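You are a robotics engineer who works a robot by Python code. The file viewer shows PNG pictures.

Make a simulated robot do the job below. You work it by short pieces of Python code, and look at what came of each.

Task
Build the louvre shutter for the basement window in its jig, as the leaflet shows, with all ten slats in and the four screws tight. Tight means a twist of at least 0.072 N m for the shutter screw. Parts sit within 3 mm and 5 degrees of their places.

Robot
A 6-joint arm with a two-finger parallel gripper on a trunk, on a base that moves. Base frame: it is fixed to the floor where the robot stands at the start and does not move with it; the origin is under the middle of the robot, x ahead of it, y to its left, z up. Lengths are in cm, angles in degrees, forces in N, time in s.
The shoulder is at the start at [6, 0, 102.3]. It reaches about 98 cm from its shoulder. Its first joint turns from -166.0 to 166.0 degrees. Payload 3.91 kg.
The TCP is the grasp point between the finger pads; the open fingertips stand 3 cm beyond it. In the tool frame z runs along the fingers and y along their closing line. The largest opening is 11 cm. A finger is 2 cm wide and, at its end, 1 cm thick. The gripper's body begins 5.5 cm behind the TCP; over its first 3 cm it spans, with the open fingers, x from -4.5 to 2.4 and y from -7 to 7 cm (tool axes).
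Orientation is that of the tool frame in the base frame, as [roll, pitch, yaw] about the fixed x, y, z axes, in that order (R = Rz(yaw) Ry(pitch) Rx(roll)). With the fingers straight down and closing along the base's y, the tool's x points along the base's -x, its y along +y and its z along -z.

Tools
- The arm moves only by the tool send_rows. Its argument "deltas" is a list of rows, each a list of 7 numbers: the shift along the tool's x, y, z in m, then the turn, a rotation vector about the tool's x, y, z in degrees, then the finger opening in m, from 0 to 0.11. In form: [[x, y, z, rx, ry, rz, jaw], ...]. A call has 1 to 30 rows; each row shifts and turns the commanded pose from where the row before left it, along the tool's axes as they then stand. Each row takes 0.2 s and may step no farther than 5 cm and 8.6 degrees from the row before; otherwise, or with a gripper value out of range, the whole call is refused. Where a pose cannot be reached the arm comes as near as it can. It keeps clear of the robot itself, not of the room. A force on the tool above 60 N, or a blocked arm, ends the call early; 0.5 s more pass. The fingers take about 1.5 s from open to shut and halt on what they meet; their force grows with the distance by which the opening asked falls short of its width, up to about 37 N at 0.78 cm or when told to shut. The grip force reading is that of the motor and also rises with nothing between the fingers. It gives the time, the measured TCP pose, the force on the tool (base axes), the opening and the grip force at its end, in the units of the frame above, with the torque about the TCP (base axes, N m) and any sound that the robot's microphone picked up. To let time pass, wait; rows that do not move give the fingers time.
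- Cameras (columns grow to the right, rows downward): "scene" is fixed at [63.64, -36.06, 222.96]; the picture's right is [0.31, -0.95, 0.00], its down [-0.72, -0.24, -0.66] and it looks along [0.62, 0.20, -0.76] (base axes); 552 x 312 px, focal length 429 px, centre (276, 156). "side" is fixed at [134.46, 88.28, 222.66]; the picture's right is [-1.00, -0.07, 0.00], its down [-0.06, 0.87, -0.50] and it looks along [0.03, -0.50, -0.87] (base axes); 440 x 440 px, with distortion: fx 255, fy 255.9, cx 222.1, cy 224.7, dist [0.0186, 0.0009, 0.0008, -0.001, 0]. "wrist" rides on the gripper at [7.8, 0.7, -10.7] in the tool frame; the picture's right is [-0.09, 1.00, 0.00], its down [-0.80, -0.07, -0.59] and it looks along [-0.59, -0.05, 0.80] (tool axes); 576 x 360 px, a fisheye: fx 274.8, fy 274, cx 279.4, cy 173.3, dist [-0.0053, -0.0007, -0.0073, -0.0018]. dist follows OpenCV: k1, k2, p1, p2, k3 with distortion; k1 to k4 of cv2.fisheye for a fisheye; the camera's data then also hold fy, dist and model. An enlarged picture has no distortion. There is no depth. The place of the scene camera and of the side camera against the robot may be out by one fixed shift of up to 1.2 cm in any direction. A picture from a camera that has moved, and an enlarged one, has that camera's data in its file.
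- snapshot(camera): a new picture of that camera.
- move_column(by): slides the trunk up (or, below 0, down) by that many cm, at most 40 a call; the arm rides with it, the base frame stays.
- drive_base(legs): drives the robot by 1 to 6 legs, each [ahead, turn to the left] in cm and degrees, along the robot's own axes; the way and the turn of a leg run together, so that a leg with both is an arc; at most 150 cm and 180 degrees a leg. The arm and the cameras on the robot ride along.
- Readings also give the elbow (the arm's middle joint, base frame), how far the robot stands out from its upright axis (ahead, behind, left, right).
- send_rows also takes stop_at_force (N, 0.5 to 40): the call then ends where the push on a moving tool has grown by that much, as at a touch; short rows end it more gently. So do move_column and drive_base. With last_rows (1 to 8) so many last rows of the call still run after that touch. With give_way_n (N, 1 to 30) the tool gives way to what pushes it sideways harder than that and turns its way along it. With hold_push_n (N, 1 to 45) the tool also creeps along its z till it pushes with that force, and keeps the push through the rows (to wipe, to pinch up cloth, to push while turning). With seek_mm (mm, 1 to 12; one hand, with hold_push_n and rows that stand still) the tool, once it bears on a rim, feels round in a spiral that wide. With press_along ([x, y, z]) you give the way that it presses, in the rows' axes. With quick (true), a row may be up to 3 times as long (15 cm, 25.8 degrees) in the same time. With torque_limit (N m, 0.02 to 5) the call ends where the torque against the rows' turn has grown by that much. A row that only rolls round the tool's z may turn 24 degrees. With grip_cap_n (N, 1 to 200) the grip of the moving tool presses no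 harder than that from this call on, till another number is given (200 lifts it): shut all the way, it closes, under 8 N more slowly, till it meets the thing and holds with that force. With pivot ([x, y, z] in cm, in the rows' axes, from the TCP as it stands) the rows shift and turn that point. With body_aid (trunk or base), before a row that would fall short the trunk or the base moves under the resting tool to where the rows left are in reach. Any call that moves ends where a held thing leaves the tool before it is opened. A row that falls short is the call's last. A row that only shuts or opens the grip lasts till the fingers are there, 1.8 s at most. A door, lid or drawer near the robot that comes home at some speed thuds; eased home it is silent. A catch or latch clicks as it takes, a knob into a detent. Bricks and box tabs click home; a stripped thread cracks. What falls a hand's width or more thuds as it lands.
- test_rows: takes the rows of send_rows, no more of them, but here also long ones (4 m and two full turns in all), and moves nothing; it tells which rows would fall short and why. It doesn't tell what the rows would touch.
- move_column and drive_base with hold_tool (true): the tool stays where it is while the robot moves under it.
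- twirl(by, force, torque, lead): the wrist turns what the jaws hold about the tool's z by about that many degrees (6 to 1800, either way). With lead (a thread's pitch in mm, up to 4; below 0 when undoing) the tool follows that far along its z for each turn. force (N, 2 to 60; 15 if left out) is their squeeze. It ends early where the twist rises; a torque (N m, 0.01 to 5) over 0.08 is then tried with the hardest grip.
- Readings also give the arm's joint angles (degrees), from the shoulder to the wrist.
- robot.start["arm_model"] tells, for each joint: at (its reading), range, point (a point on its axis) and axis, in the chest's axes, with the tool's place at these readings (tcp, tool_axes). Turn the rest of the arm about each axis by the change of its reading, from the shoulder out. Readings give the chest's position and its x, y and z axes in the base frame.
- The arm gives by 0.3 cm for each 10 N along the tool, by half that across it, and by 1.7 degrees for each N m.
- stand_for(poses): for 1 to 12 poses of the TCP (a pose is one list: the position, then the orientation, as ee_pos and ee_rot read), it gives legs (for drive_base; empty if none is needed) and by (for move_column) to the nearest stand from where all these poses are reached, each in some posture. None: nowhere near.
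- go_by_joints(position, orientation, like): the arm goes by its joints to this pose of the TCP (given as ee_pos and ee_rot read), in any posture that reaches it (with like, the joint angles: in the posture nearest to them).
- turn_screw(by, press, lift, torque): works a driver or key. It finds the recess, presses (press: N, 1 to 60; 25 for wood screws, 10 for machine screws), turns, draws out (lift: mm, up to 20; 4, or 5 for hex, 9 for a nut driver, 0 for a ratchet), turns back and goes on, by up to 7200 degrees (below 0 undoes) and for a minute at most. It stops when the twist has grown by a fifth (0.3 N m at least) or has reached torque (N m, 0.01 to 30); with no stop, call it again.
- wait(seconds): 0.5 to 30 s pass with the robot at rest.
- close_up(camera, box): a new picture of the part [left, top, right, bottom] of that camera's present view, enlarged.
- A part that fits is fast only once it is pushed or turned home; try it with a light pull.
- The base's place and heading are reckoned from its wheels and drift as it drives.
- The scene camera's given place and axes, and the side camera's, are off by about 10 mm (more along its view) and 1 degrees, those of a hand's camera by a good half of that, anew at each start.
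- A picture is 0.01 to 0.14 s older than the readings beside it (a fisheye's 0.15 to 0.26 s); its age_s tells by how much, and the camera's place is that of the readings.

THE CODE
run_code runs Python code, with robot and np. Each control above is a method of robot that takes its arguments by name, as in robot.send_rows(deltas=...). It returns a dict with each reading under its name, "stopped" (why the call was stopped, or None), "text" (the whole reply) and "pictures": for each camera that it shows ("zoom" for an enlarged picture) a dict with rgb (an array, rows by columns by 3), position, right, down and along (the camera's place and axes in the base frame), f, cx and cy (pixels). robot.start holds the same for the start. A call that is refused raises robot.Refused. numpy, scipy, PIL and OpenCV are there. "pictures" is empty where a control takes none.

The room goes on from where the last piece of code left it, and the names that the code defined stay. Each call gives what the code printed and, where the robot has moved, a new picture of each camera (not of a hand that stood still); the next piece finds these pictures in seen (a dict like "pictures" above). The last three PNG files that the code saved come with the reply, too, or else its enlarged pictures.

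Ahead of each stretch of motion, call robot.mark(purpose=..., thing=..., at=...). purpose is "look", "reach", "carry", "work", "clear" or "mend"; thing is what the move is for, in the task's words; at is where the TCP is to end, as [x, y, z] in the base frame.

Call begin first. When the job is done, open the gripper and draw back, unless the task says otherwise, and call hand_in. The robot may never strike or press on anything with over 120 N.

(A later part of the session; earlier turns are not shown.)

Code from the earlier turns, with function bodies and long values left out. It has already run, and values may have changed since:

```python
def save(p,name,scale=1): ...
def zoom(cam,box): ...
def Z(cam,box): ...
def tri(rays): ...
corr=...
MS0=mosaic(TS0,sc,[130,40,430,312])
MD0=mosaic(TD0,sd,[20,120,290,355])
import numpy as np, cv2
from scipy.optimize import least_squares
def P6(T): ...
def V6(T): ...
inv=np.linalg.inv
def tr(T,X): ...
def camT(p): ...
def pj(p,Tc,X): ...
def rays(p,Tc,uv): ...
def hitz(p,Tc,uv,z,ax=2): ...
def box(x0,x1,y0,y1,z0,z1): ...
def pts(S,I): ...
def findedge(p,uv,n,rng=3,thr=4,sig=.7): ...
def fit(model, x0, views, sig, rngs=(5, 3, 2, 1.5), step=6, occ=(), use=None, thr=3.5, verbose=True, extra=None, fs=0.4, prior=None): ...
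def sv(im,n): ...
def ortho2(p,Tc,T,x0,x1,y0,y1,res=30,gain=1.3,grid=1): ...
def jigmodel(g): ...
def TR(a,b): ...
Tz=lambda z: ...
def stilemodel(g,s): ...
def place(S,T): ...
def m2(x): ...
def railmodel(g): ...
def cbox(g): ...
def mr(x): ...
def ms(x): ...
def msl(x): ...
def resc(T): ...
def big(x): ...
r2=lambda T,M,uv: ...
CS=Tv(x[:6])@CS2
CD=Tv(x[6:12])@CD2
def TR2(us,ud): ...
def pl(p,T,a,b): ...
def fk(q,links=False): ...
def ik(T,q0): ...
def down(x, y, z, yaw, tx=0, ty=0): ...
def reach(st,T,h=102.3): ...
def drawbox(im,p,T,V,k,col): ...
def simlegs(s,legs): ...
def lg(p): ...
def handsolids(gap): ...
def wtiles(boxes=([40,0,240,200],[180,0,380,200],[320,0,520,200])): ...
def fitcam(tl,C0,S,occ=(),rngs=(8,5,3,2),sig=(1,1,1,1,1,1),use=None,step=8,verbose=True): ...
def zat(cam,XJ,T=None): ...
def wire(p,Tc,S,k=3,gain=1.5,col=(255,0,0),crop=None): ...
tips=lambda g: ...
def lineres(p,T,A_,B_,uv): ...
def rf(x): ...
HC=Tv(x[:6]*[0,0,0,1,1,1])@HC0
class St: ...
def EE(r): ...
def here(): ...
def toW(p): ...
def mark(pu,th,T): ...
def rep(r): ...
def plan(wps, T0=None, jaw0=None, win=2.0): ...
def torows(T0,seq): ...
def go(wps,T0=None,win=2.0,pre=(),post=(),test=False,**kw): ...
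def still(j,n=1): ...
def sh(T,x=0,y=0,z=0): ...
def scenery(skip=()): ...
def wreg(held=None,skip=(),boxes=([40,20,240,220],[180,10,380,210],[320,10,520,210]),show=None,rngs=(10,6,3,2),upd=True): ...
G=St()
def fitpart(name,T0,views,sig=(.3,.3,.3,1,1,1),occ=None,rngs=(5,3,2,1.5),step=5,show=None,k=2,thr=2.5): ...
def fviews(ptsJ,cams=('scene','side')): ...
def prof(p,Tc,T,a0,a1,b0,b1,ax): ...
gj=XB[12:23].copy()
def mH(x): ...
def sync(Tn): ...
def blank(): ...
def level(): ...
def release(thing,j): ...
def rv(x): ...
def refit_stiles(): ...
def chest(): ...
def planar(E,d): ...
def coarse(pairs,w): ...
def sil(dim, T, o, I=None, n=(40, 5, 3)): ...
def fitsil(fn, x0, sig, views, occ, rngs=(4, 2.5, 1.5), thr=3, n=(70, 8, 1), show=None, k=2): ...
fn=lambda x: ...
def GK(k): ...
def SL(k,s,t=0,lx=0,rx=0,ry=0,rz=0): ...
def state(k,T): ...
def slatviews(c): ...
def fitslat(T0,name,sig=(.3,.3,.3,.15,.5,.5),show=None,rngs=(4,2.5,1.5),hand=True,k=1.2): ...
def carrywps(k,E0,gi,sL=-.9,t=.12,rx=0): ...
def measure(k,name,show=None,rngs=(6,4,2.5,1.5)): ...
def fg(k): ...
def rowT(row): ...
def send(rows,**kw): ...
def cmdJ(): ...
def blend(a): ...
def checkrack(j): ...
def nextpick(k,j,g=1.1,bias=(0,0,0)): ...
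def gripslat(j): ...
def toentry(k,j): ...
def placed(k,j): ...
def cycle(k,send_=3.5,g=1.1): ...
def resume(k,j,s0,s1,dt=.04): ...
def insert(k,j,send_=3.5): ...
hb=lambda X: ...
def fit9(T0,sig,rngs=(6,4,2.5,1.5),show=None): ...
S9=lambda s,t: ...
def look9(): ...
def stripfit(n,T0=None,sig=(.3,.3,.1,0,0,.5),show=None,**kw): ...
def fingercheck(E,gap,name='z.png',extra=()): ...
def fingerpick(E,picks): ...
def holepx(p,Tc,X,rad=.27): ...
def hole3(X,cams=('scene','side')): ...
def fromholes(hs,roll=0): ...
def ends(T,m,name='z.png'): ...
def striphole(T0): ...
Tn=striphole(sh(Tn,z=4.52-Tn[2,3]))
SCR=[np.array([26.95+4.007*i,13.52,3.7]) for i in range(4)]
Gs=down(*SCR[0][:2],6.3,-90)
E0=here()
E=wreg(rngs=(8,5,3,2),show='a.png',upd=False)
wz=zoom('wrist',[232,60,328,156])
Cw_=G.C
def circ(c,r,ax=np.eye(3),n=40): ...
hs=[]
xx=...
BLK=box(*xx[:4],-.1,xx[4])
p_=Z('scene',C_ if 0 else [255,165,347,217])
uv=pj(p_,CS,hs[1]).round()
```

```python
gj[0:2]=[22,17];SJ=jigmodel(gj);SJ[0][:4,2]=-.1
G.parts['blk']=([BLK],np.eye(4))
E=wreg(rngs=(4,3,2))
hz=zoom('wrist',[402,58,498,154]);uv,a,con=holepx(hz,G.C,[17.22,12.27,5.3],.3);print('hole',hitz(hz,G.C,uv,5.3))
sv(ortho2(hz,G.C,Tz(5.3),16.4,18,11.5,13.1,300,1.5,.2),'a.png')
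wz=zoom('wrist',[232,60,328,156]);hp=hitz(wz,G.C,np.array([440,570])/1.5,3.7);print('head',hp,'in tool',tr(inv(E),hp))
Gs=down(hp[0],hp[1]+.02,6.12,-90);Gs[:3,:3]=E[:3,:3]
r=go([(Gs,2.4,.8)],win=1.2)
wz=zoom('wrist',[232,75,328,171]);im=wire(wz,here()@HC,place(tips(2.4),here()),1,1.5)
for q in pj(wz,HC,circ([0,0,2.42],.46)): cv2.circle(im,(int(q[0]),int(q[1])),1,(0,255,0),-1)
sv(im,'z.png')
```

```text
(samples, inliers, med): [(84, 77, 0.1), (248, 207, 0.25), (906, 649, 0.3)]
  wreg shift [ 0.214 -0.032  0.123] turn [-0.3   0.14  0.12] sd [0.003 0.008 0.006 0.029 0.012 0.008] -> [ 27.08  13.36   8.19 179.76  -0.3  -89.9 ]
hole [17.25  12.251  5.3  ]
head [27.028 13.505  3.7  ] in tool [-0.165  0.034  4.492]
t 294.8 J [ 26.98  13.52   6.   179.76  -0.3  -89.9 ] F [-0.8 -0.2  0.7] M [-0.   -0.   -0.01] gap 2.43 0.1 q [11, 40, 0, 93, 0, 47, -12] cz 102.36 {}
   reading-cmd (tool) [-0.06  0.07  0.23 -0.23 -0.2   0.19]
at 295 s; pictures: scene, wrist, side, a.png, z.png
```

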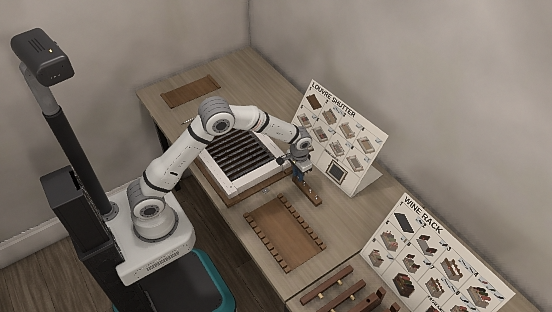

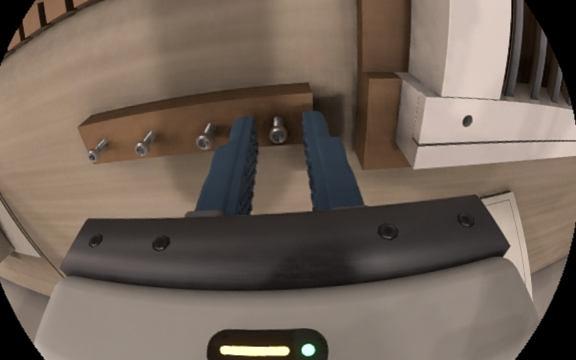

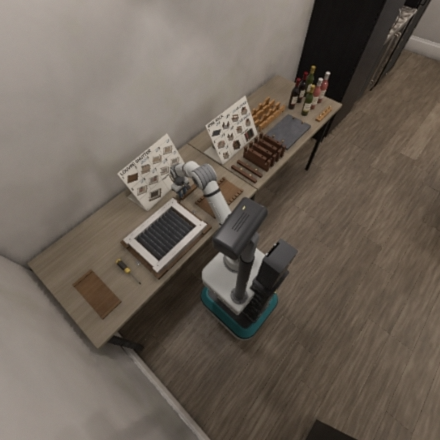

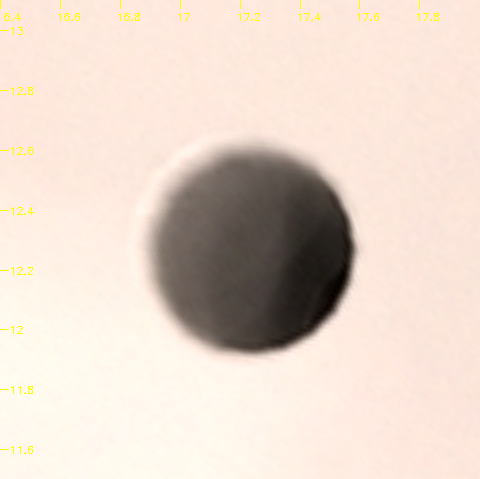

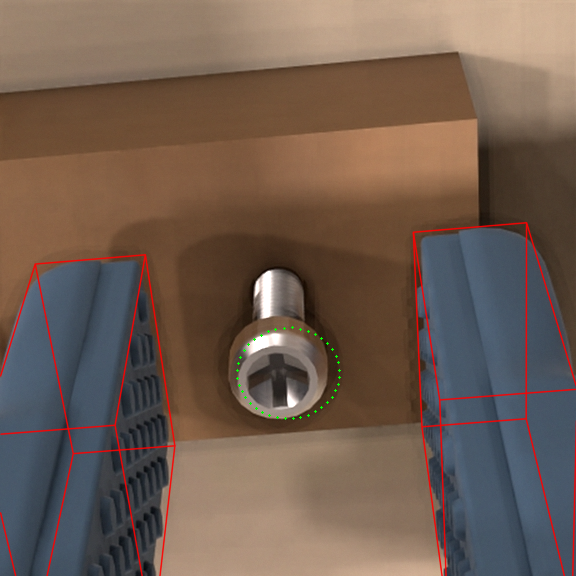

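```python
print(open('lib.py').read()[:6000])
import inspect
print(G.r['text'])
print(P6(here()).round(2), P6(cmdJ()).round(2))
p=robot.snapshot(camera='wrist')['pictures']['wrist']
sv(cv2.resize(p['rgb'],None,fx=2,fy=2,interpolation=cv2.INTER_CUBIC),'a.png')
z=zoom('wrist',[232,75,328,171])
print(type(z), z['rgb'].shape if isinstance(z,dict) else None)
sv(z['rgb'],'b.png')
```

```text
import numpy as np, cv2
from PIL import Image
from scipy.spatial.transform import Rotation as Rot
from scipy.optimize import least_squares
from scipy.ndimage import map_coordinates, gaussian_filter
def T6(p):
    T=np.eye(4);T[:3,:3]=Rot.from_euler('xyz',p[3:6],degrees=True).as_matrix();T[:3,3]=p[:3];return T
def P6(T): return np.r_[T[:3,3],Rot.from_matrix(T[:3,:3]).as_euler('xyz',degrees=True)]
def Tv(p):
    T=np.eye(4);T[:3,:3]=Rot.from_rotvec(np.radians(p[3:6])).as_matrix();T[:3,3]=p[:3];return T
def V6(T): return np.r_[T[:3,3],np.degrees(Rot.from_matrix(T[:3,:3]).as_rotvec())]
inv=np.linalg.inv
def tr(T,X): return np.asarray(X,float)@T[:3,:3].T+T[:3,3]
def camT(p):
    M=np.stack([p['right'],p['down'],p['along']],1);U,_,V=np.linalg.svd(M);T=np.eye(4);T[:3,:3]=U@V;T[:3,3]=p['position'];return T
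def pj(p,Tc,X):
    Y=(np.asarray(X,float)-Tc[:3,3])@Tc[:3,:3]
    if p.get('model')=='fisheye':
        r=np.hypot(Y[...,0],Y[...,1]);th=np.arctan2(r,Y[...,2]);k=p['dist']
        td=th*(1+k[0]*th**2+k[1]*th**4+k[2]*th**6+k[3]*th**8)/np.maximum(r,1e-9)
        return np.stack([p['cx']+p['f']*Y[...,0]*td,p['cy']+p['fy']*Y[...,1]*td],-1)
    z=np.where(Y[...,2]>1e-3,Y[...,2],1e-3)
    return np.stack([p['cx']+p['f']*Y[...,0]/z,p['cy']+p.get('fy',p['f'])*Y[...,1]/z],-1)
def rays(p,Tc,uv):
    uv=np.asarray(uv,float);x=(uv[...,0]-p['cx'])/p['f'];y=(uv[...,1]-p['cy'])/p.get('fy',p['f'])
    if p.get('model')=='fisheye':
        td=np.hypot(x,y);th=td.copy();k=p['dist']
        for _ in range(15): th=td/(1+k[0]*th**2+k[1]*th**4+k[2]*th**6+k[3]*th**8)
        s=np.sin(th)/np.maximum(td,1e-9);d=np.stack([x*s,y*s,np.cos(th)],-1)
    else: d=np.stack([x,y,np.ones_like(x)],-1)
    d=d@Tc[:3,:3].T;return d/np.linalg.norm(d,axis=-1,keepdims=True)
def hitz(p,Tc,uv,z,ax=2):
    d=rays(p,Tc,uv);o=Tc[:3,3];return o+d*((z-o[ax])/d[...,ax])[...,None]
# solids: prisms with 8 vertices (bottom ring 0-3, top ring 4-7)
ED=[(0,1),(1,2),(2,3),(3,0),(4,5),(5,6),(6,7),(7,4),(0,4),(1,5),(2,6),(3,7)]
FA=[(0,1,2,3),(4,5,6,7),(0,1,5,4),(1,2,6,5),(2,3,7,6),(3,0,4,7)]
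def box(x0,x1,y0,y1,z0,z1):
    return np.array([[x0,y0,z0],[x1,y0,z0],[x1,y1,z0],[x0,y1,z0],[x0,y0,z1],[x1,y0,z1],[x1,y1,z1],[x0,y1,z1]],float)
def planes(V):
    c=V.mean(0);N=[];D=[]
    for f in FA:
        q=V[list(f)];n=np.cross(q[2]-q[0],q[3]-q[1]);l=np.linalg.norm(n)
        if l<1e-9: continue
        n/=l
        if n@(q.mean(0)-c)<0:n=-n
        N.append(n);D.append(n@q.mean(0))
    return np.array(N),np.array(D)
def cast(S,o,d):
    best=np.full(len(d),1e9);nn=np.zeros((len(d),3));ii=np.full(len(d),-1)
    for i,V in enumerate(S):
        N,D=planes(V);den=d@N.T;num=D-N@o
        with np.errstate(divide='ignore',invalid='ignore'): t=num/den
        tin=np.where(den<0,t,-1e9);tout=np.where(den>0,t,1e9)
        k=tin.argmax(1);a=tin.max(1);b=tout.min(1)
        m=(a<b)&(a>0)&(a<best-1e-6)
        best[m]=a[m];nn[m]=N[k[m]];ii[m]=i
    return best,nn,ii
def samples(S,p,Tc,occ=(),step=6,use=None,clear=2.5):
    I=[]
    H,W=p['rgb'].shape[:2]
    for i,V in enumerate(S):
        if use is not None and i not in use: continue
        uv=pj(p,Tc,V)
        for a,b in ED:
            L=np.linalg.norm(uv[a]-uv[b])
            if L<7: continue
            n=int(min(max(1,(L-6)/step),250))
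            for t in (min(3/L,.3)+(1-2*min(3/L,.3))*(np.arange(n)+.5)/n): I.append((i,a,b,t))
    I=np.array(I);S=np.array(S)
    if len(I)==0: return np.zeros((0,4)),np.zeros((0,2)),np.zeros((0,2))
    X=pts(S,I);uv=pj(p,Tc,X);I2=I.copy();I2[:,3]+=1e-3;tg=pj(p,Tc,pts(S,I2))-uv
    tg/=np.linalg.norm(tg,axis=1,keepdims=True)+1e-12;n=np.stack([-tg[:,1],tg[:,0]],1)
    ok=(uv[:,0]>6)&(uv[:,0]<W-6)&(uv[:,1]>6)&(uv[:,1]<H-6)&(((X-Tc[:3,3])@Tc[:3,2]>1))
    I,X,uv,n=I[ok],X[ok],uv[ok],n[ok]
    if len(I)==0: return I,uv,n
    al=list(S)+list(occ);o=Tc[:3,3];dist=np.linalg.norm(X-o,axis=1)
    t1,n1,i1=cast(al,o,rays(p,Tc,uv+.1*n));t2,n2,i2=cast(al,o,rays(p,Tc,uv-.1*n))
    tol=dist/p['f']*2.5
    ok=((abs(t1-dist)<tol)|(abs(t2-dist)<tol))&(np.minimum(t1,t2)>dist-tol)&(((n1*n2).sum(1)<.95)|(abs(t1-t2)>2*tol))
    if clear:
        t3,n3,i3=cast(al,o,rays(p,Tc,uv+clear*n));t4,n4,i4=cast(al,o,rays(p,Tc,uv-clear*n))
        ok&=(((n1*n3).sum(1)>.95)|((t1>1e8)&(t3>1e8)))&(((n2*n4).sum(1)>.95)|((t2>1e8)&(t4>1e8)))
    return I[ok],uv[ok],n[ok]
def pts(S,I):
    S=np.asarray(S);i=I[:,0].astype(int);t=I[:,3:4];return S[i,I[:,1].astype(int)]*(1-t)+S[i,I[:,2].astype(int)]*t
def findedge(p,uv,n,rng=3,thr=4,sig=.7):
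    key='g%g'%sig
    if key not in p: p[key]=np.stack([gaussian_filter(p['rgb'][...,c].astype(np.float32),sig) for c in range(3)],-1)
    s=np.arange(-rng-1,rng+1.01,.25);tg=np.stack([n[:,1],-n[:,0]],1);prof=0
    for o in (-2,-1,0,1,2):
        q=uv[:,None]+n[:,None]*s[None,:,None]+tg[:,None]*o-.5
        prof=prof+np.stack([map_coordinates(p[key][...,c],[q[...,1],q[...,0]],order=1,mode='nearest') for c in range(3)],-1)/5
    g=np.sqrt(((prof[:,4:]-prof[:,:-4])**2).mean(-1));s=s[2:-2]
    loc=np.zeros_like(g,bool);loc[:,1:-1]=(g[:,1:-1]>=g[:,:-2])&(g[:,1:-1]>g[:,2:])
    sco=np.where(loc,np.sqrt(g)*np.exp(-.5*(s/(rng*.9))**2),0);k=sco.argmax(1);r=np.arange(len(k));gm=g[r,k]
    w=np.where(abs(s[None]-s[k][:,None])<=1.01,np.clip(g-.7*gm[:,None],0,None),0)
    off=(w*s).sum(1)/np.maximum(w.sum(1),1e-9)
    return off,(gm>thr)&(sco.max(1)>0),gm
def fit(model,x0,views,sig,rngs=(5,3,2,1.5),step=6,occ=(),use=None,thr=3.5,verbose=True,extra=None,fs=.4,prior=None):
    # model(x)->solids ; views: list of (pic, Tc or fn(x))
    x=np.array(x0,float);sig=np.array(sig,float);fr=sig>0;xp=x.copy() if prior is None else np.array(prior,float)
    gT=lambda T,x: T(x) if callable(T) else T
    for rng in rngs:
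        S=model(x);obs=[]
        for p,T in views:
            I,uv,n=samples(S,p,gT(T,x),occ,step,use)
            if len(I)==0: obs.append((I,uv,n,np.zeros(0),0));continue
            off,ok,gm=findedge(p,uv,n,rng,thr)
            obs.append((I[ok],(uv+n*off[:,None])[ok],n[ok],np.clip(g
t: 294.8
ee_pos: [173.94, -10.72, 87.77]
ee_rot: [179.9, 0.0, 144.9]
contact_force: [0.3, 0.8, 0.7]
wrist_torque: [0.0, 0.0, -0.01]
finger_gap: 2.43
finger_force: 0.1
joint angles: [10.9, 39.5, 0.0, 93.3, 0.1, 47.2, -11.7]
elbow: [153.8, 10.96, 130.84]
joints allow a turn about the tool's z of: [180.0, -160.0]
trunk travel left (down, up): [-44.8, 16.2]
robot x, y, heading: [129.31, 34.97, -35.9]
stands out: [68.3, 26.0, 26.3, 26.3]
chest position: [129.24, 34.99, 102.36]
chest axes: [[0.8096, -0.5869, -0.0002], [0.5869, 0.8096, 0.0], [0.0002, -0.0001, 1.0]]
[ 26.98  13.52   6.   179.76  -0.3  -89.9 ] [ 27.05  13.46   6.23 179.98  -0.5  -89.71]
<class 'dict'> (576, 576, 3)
at 295 s; pictures: a.png, b.png
```

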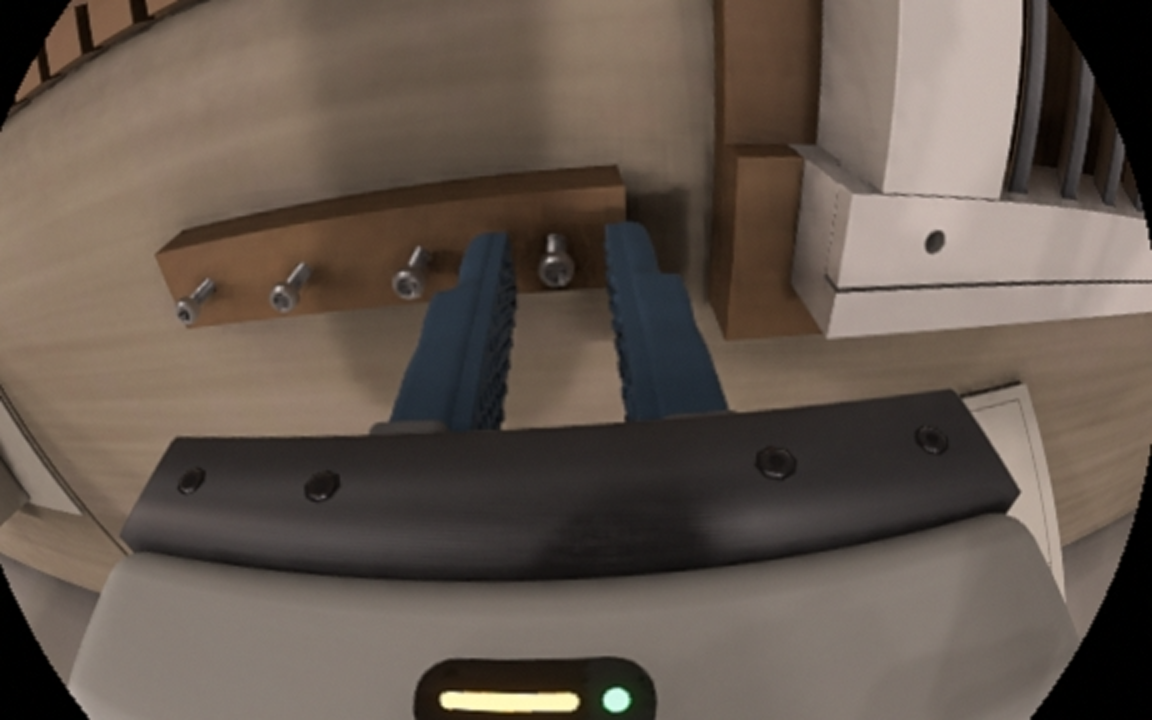

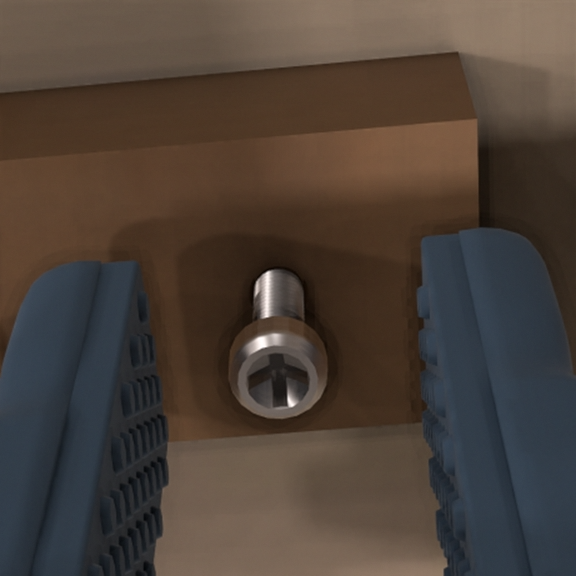

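```python
E=here();C=E@HC
print({k:(v if k!='rgb' else v.shape) for k,v in z.items()})
Cz=C@inv(camT(p))@camT(z)
print(tr(inv(E),hitz(z,Cz,np.array([278.,381]),3.7)), hitz(z,Cz,np.array([278.,381]),3.7))
print(tr(inv(E),hitz(z,Cz,np.array([279.,292]),1.88)), hitz(z,Cz,np.array([279.,292]),1.88))
sv(cv2.resize(z['rgb'][240:440,190:370],None,fx=5,fy=5,interpolation=cv2.INTER_CUBIC),'a.png')
```

```text
{'position': array([167.98,  -5.79,  98.62]), 'right': array([0.646, 0.763, 0.001]), 'down': array([ 0.613, -0.52 ,  0.595]), 'along': array([ 0.455, -0.384, -0.804]), 'f': 1550.8, 'cx': 284.5, 'cy': 588.5, 'age_s': 0.208, 'rgb': (576, 576, 3)}
[ 0.003 -0.096  2.302] [27.069 13.504  3.7  ]
[-0.003 -0.097  4.122] [27.063 13.5    1.88 ]
at 295 s; pictures: a.png
```

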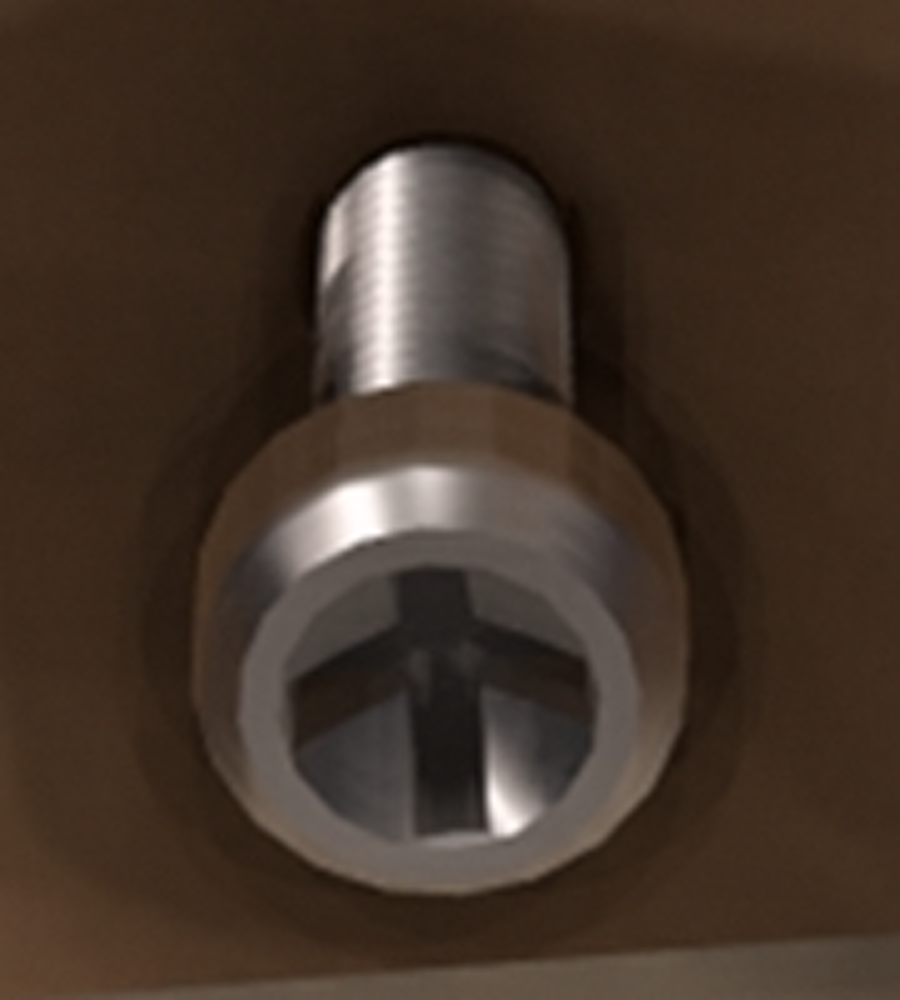

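```python
for l in G.log[-4:]: print({k:l[k] for k in ('t','ee_pos','ee_rot','finger_gap','contact_force')})
print(P6(G.cmd).round(2),G.err if hasattr(G,'err') else None)
blank()
```

```text
{'t': 288.4, 'ee_pos': [168.89, 26.82, 90.5], 'ee_rot': [179.7, 0.3, 54.9], 'finger_gap': 2.41, 'contact_force': [0.9, 0.4, -0.7]}
{'t': 289.2, 'ee_pos': [168.92, 26.81, 90.5], 'ee_rot': [179.7, 0.2, 54.9], 'finger_gap': 3.22, 'contact_force': [-0.1, -0.9, 0.1]}
{'t': 293.7, 'ee_pos': [173.75, -10.7, 89.96], 'ee_rot': [179.9, 0.0, 144.9], 'finger_gap': 2.43, 'contact_force': [0.5, 0.0, 0.5]}
{'t': 294.8, 'ee_pos': [173.94, -10.72, 87.77], 'ee_rot': [179.9, 0.0, 144.9], 'finger_gap': 2.43, 'contact_force': [0.3, 0.8, 0.7]}
[ 173.86  -10.74   88.   -179.87   -0.2   145.09] [-0.057  0.067  0.229 -0.227 -0.2    0.189]
at 295 s; pictures: z.png
```

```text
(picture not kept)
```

```python
mark('reach','screw',here())
r=send([[0,-0.0004,0,0,0,0,0.019]]+still(0))
def wz(box=[232,75,328,171]):
    z=zoom('wrist',box);Tp=EE(G.r)
    return z
p=robot.snapshot(camera='wrist')['pictures']['wrist']
ZOFF=inv(camT(p))@camT(z)
print(V6(ZOFF).round(3))
z=wz();sv(z['rgb'],'b.png')
```

```text
t 296.4 J [ 26.98  13.55   6.04 179.76  -0.3  -89.9 ] F [-0.7 -0.9 -0.1] M [-0.03  0.01  0.04] gap 0.79 36.6 q [11, 40, 0, 93, 0, 47, -12] cz 102.36 {}
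   reading-cmd (tool) [-0.09  0.11  0.19 -0.23 -0.2   0.19]
[-0.004 -0.059  0.019 -0.022 -0.     0.003]
at 296 s; pictures: scene, wrist, side, b.png
```

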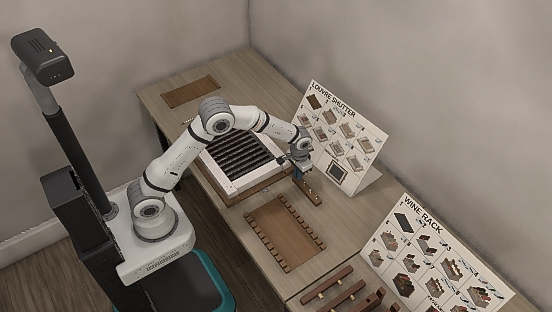

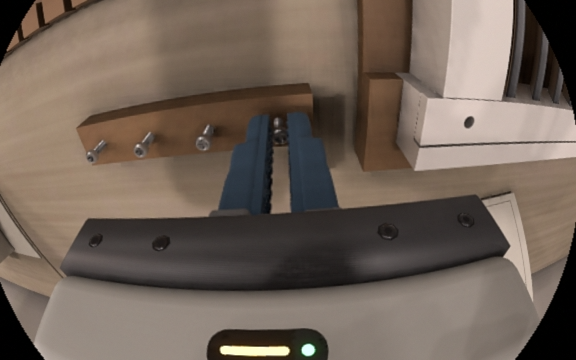

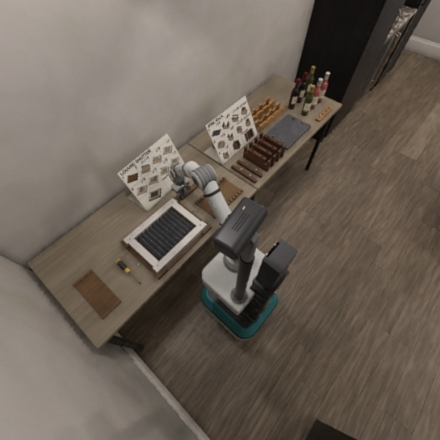

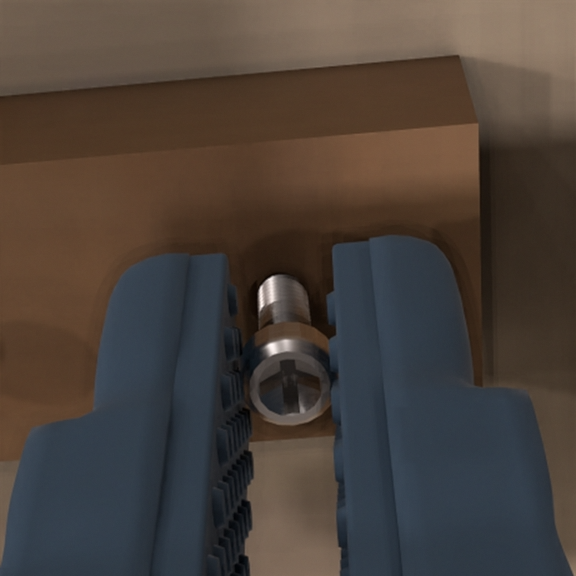

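```python
HOLES={'FR':(17.22,12.27),'FL':(-17.19,12.29),'NL':(-17.285,-12.304),'NR':(17.11,-12.304)}
c=P6(cmdJ())
Tg=down(17.22,12.27,12.15,-90)
mark('carry','screw',down(17.22,12.27,8.6,-90))
r=go([(down(27.05,13.5,9.6,-90),0,1.2),(down(25.0,13.25,12.9,-90),0,2.2),(down(18.2,12.4,12.9,-90),0,2.6),(Tg,0,1.0)])
z=wz([232,45,328,141]);sv(z['rgb'],'b.png')
```

```text
t 299.0 J [ 17.29  12.33  12.3  179.86  -0.3  -89.9 ] F [-0.1 -0.3  0.5] M [-0.02 -0.   -0.01] gap 0.79 37.5 q [1, 32, 0, 96, 0, 52, -2] cz 102.36 {}
   reading-cmd (tool) [-0.16  0.02  0.   -0.37  0.1   0.09]
at 299 s; pictures: scene, wrist, side, b.png
```

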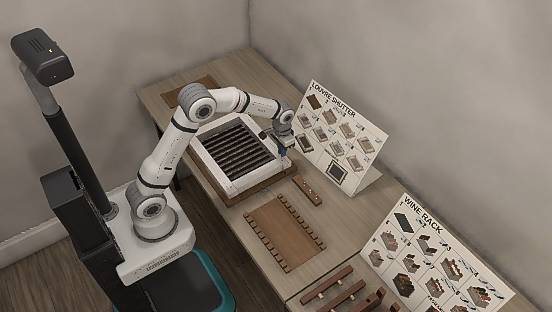

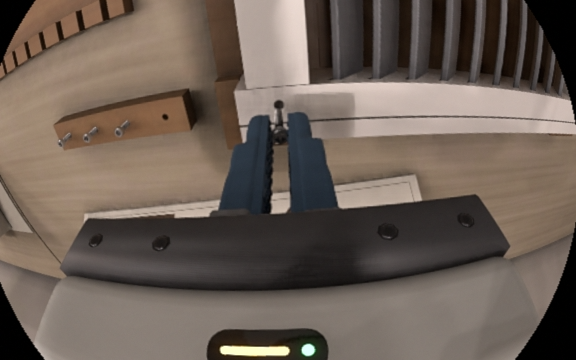

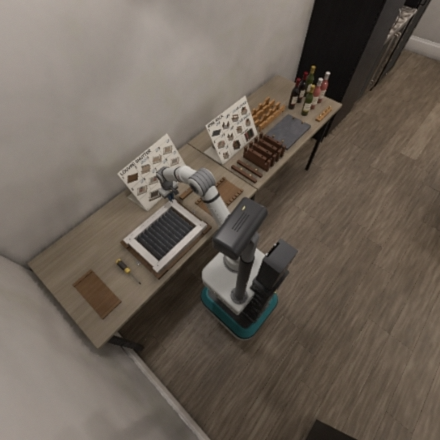

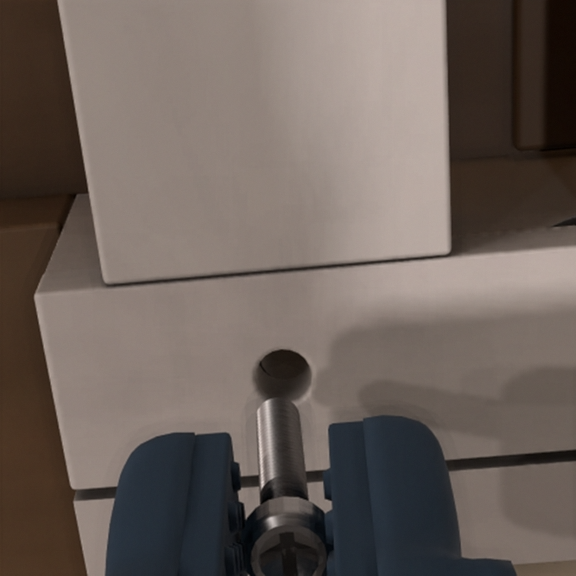

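```python
Ew=wreg(upd=False)
E=here();print(P6(E).round(2))
z=wz([232,70,328,166]);Cw=G.C
zs=zat('scene',tr(E,[0,0,4.5]));zd=zat('side',tr(E,[0,0,4.5]))
def crop(p,Tc,X,hw,k,gain=1.4):
    uv=pj(p,Tc,np.array(X,float));x0,y0=int(uv[0]-hw),int(uv[1]-hw)
    im=cv2.resize(np.clip(p['rgb'][max(y0,0):y0+2*hw,max(x0,0):x0+2*hw].astype(np.float32)*gain,0,255).astype(np.uint8),None,fx=k,fy=k,interpolation=cv2.INTER_CUBIC)
    return im,(max(x0,0),max(y0,0))
a,oa=crop(zs,CS,tr(E,[0,0,4.5]),60,7);b,ob=crop(zd,CD,tr(E,[0,0,4.5]),42,10)
sv(np.hstack([a,b]),'a.png');print(oa,ob)
sv(cv2.resize(np.clip(z['rgb'][180:480,190:380]*1.5,0,255).astype(np.uint8),None,fx=4,fy=4,interpolation=cv2.INTER_CUBIC),'b.png')
print(z['f'],z['cx'],z['cy'])
```

```text
(samples, inliers, med): [(249, 218, 0.12), (633, 263, 0.77), (1931, 951, 0.7)]
  wreg shift [-0.124 -0.129 -0.24 ] turn [ 0.2  -0.27 -0.08] sd [0.003 0.007 0.006 0.023 0.009 0.006] -> [  17.16   12.2    12.06 -179.87   -0.09  -89.98]
[ 17.29  12.33  12.3  179.86  -0.3  -89.9 ]
(217, 97) (180, 177)
1538.8 284.1 616.7
at 299 s; pictures: a.png, b.png
```

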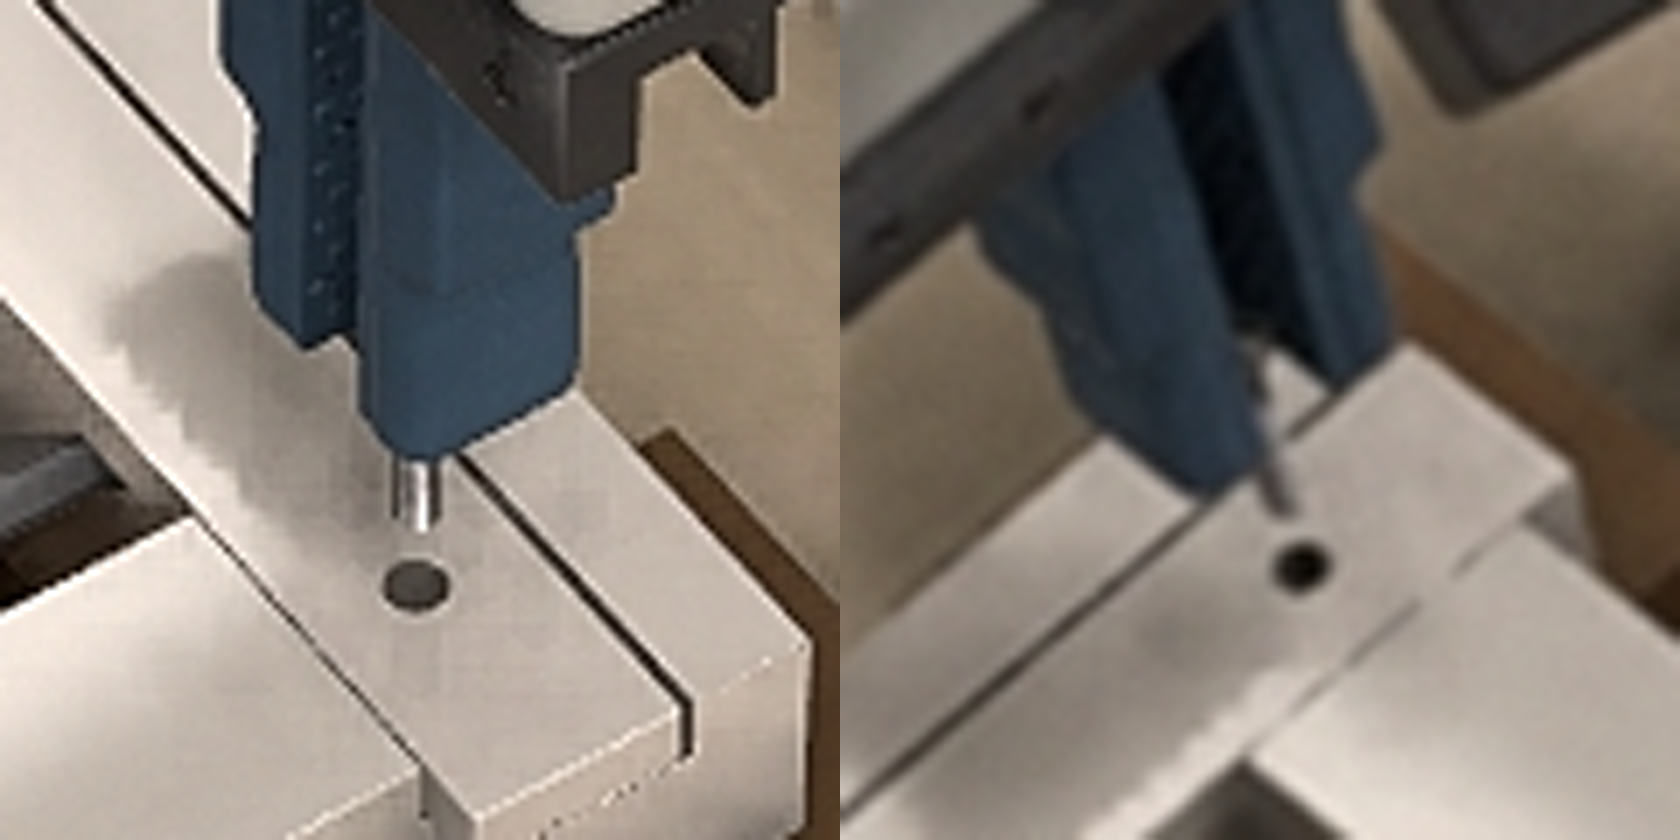

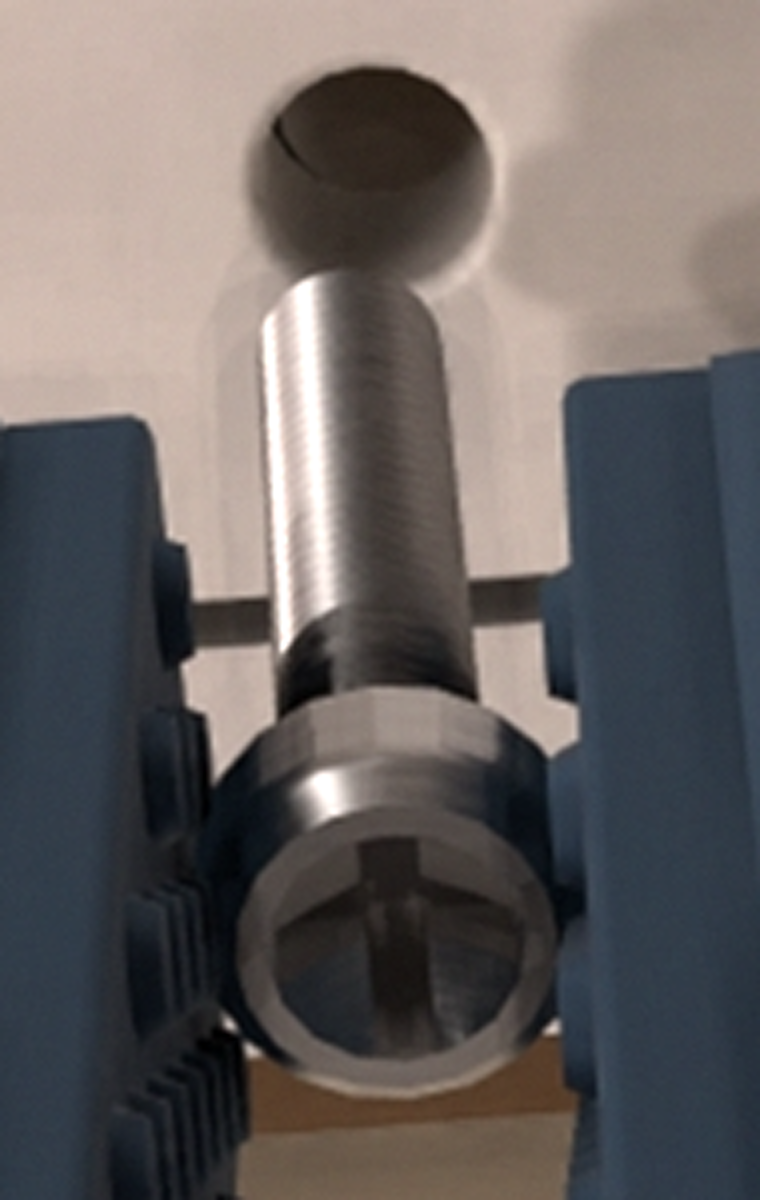

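```python
def relfit(obs,H):
    # obs: (pic,Tc,uv_hole,uv_tip,weight); H hole position; returns tip position with each view's offset nulled at the hole
    def res(X): return np.concatenate([w*((pj(p,Tc,X)-pj(p,Tc,H))-(np.array(ut)-uh)) for p,Tc,uh,ut,w in obs])
    s=least_squares(res,H+[0,0,.5]);return s.x-H,s.fun
H=np.array([17.22,12.27,5.30])
obs=[(z,Cw,np.array([282.75,225.75]),(277.6,268),.7),(zs,CS,np.array([416,586])/7+oa,np.array([418,515])/7+oa,2),(zd,CD,np.array([462,565])/10+ob,np.array([443,500])/10+ob,.7)]
print(relfit(obs,H))
print(relfit(obs[:2],H))
Ec=Cw@inv(HC)
print('hole in J by wrist',hitz(z,Cw,np.array([282.75,225.75]),5.30).round(3))
for nm,uv,zz in(('head top',(289.1,417.6),2.30),('tip',(277.6,268),5.67)):
    print(nm,hitz(z,HC,np.array(uv),zz).round(3), hitz(z,HC,np.array(uv),zz+.2).round(3))
print('hole in tool',tr(inv(Ec),hitz(z,Cw,np.array([282.75,225.75]),5.30)).round(3))
```

```text
(array([ 0.05 , -0.002,  1.155]), array([ 0.029, -0.285,  0.556, -0.403,  0.277, -0.044]))
(array([ 0.05 , -0.003,  1.156]), array([-0.001, -0.297,  0.543, -0.412]))
hole in J by wrist [17.249 12.261  5.3  ]
head top [-0.075  0.001  2.3  ] [-0.185 -0.009  2.5  ]
tip [-0.101 -0.126  5.67 ] [-0.188 -0.135  5.87 ]
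hole in tool [-0.073 -0.071  6.762]
at 299 s; pictures: none, as the robot has not moved
```

```python
import io,contextlib
def quiet(f,*a,**k):
    with contextlib.redirect_stdout(io.StringIO()): return f(*a,**k)
def wpose(n=1):
    Es=[quiet(wreg,upd=False,rngs=(6,3,2,1.5)) for _ in range(n)]
    return Es[-1]
def rel(dJ,Ec,n=1,j=0,rot=None):
    # rows for a shift dJ (J axes, cm) in n equal steps
    d=np.array(dJ,float)@Ec[:3,:3]/n
    return [[*(np.round(d/100,6).tolist()),0,0,0,j/100]]*n
G.tip=np.array([-.075,-.122,5.61]);HW=np.array([17.249,12.261,5.30])
Ec=wpose();print(P6(Ec).round(3),(tr(Ec,G.tip)-HW).round(3))
r=send(rel([-.05,0.0,-.9],Ec,3),stop_at_force=4)
Ec=wpose();print(P6(Ec).round(3),(tr(Ec,G.tip)-HW).round(3))
z=wz([232,70,328,166]);sv(cv2.resize(np.clip(z['rgb'][180:480,190:380]*1.5,0,255).astype(np.uint8),None,fx=3,fy=3,interpolation=cv2.INTER_CUBIC),'b.png')
zs=zat('scene',HW);a,oa=crop(zs,CS,HW+[0,0,.5],40,8);sv(a,'a.png')
```

```text
[ 17.193  12.231  12.014 179.965  -0.171 -89.923] [0.063 0.028 1.104]
t 300.0 J [ 17.17  12.27  11.38 179.86  -0.3  -89.9 ] F [0.2 0.  0.4] M [ 0.01 -0.02  0.02] gap 0.79 37.0 q [1, 32, 0, 97, 0, 51, -2] cz 102.36 {}
   reading-cmd (tool) [-0.1   0.1   0.02 -0.37  0.1   0.09]
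[  17.151   12.176   11.377 -179.963   -0.038  -89.967] [ 0.028 -0.014  0.467]
at 300 s; pictures: scene, wrist, side, b.png, a.png
```

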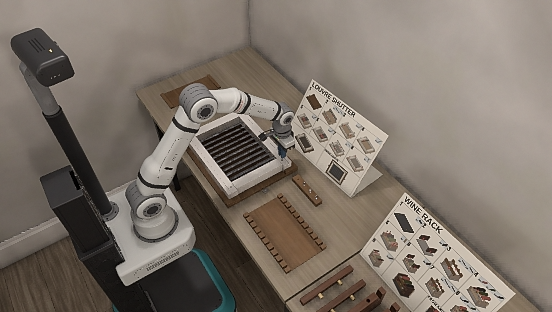

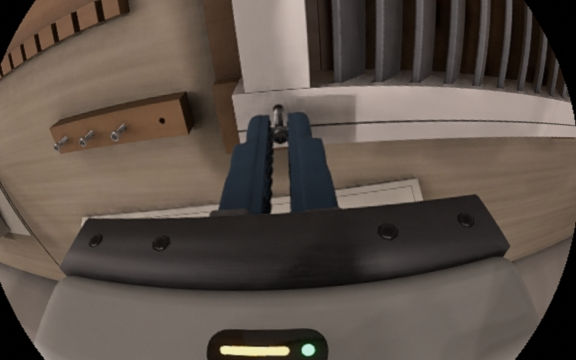

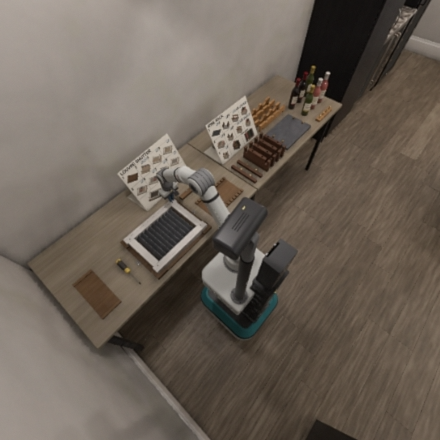

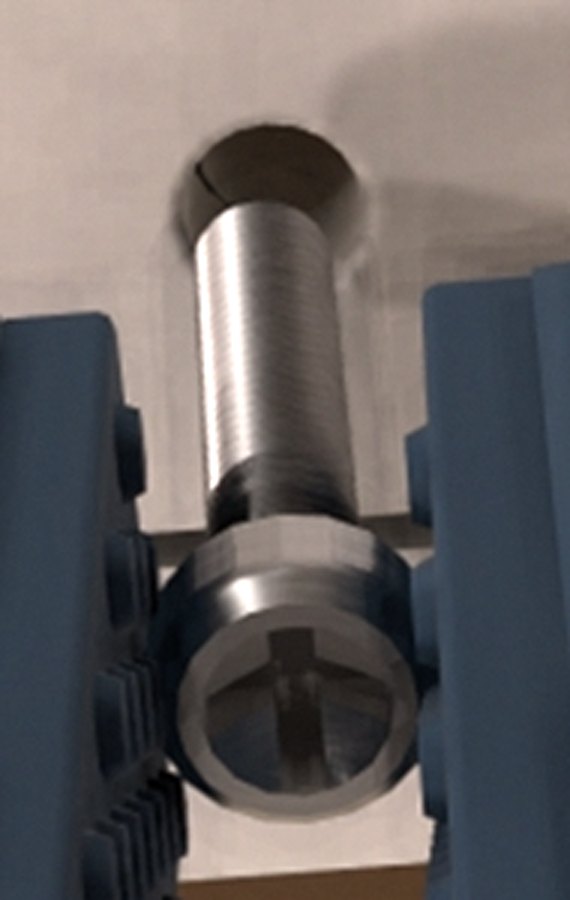

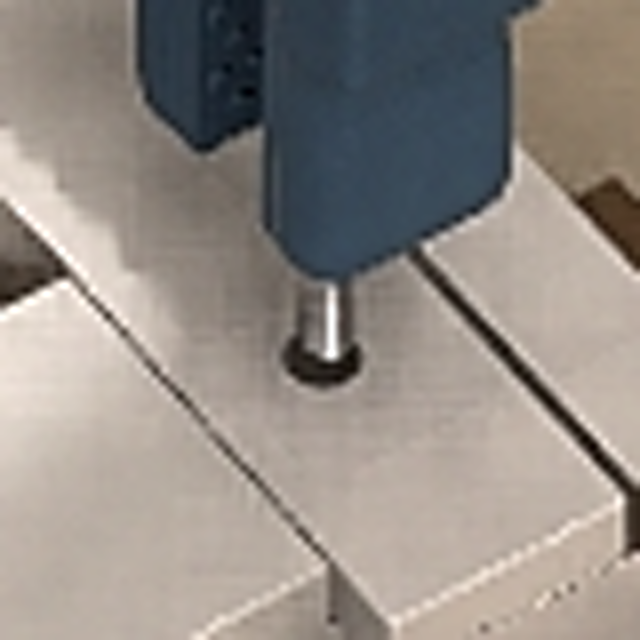

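```python
rows=rel([-.01,.01,-.8],Ec,4)+rel([0,.05,-1.5],Ec,5)+rel([0,0,-.6],Ec,6)
r=send(rows,stop_at_force=4)
Ec=wpose();print(P6(Ec).round(3),(tr(Ec,G.tip)-HW).round(3))
z=wz([232,70,328,166]);sv(np.clip(z['rgb']*1.5,0,255).astype(np.uint8),'b.png')
zs=zat('scene',HW);a,oa=crop(zs,CS,HW+[0,0,.5],40,8);sv(a,'a.png')
```

```text
t 303.8 J [ 17.29  12.34   8.61 179.86  -0.3  -89.9 ] F [0.7 0.5 0.7] M [-0.01  0.02  0.01] gap 0.79 36.6 q [1, 35, 0, 98, 0, 48, -2] cz 102.36 {'stopped': "stopped in row 15: the force on the tool changed by as much as was asked; the commanded pose now lies on the row's line, as far along as the tool got"}
   reading-cmd (tool) [0. 0. 0. 0. 0. 0.]
[ 17.212  12.313   8.456 179.87   -0.241 -89.937] [ 0.073  0.104 -2.454]
at 304 s; pictures: scene, wrist, side, b.png, a.png
```

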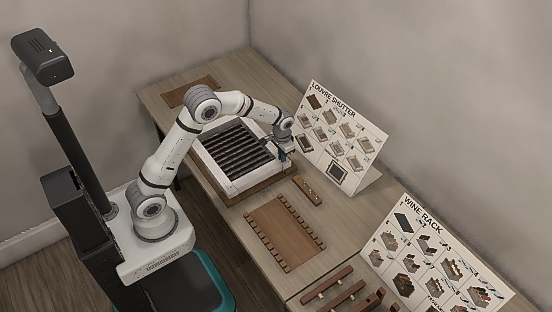

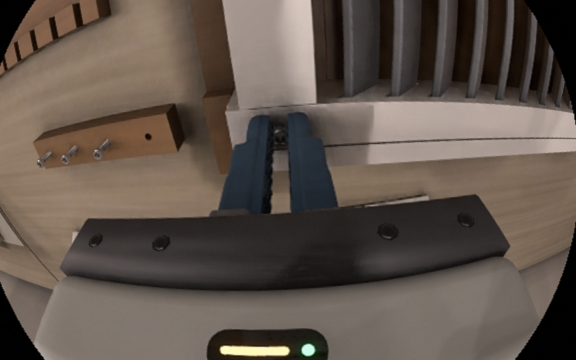

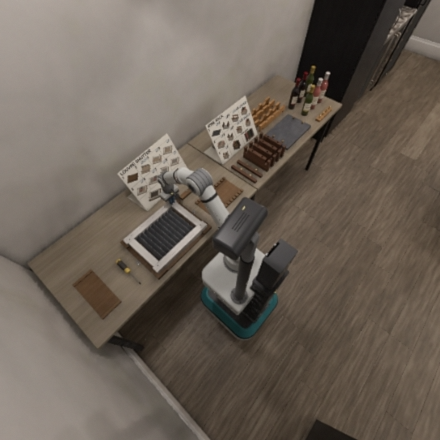

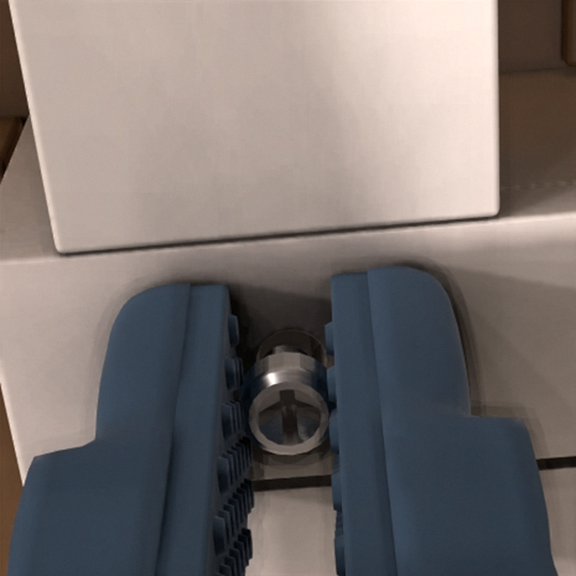

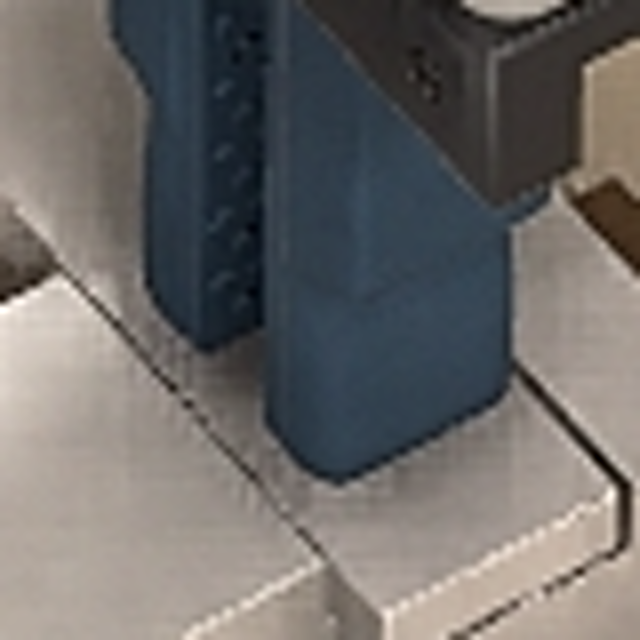

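```python
mark('work','screw',sh(here(),z=-.1))
r=send(still(1.7)+rel([0,0,.25],Ec,1,1.7))
Ec=wpose();print(P6(Ec).round(3))
z=wz([232,70,328,166]);sv(cv2.resize(np.clip(z['rgb'][280:520,170:410]*1.6,0,255).astype(np.uint8),None,fx=4,fy=4,interpolation=cv2.INTER_CUBIC),'b.png')
zs=zat('scene',HW);a,oa=crop(zs,CS,HW+[0,0,.5],40,8);zd=zat('side',HW);b,ob=crop(zd,CD,HW+[0,0,.5],32,10);sv(np.hstack([a,b]),'a.png')
```

```text
t 304.7 J [ 17.26  12.41   8.76 179.86  -0.3  -89.9 ] F [0.3 0.1 0.6] M [-0.05 -0.02 -0.02] gap 1.71 0.1 q [1, 35, 0, 98, 0, 48, -2] cz 102.36 {}
   reading-cmd (tool) [-0.06  0.03  0.1   0.    0.    0.  ]
[ 17.201  12.387   8.451 179.76   -0.563 -89.875]
at 305 s; pictures: scene, wrist, side, b.png, a.png
```

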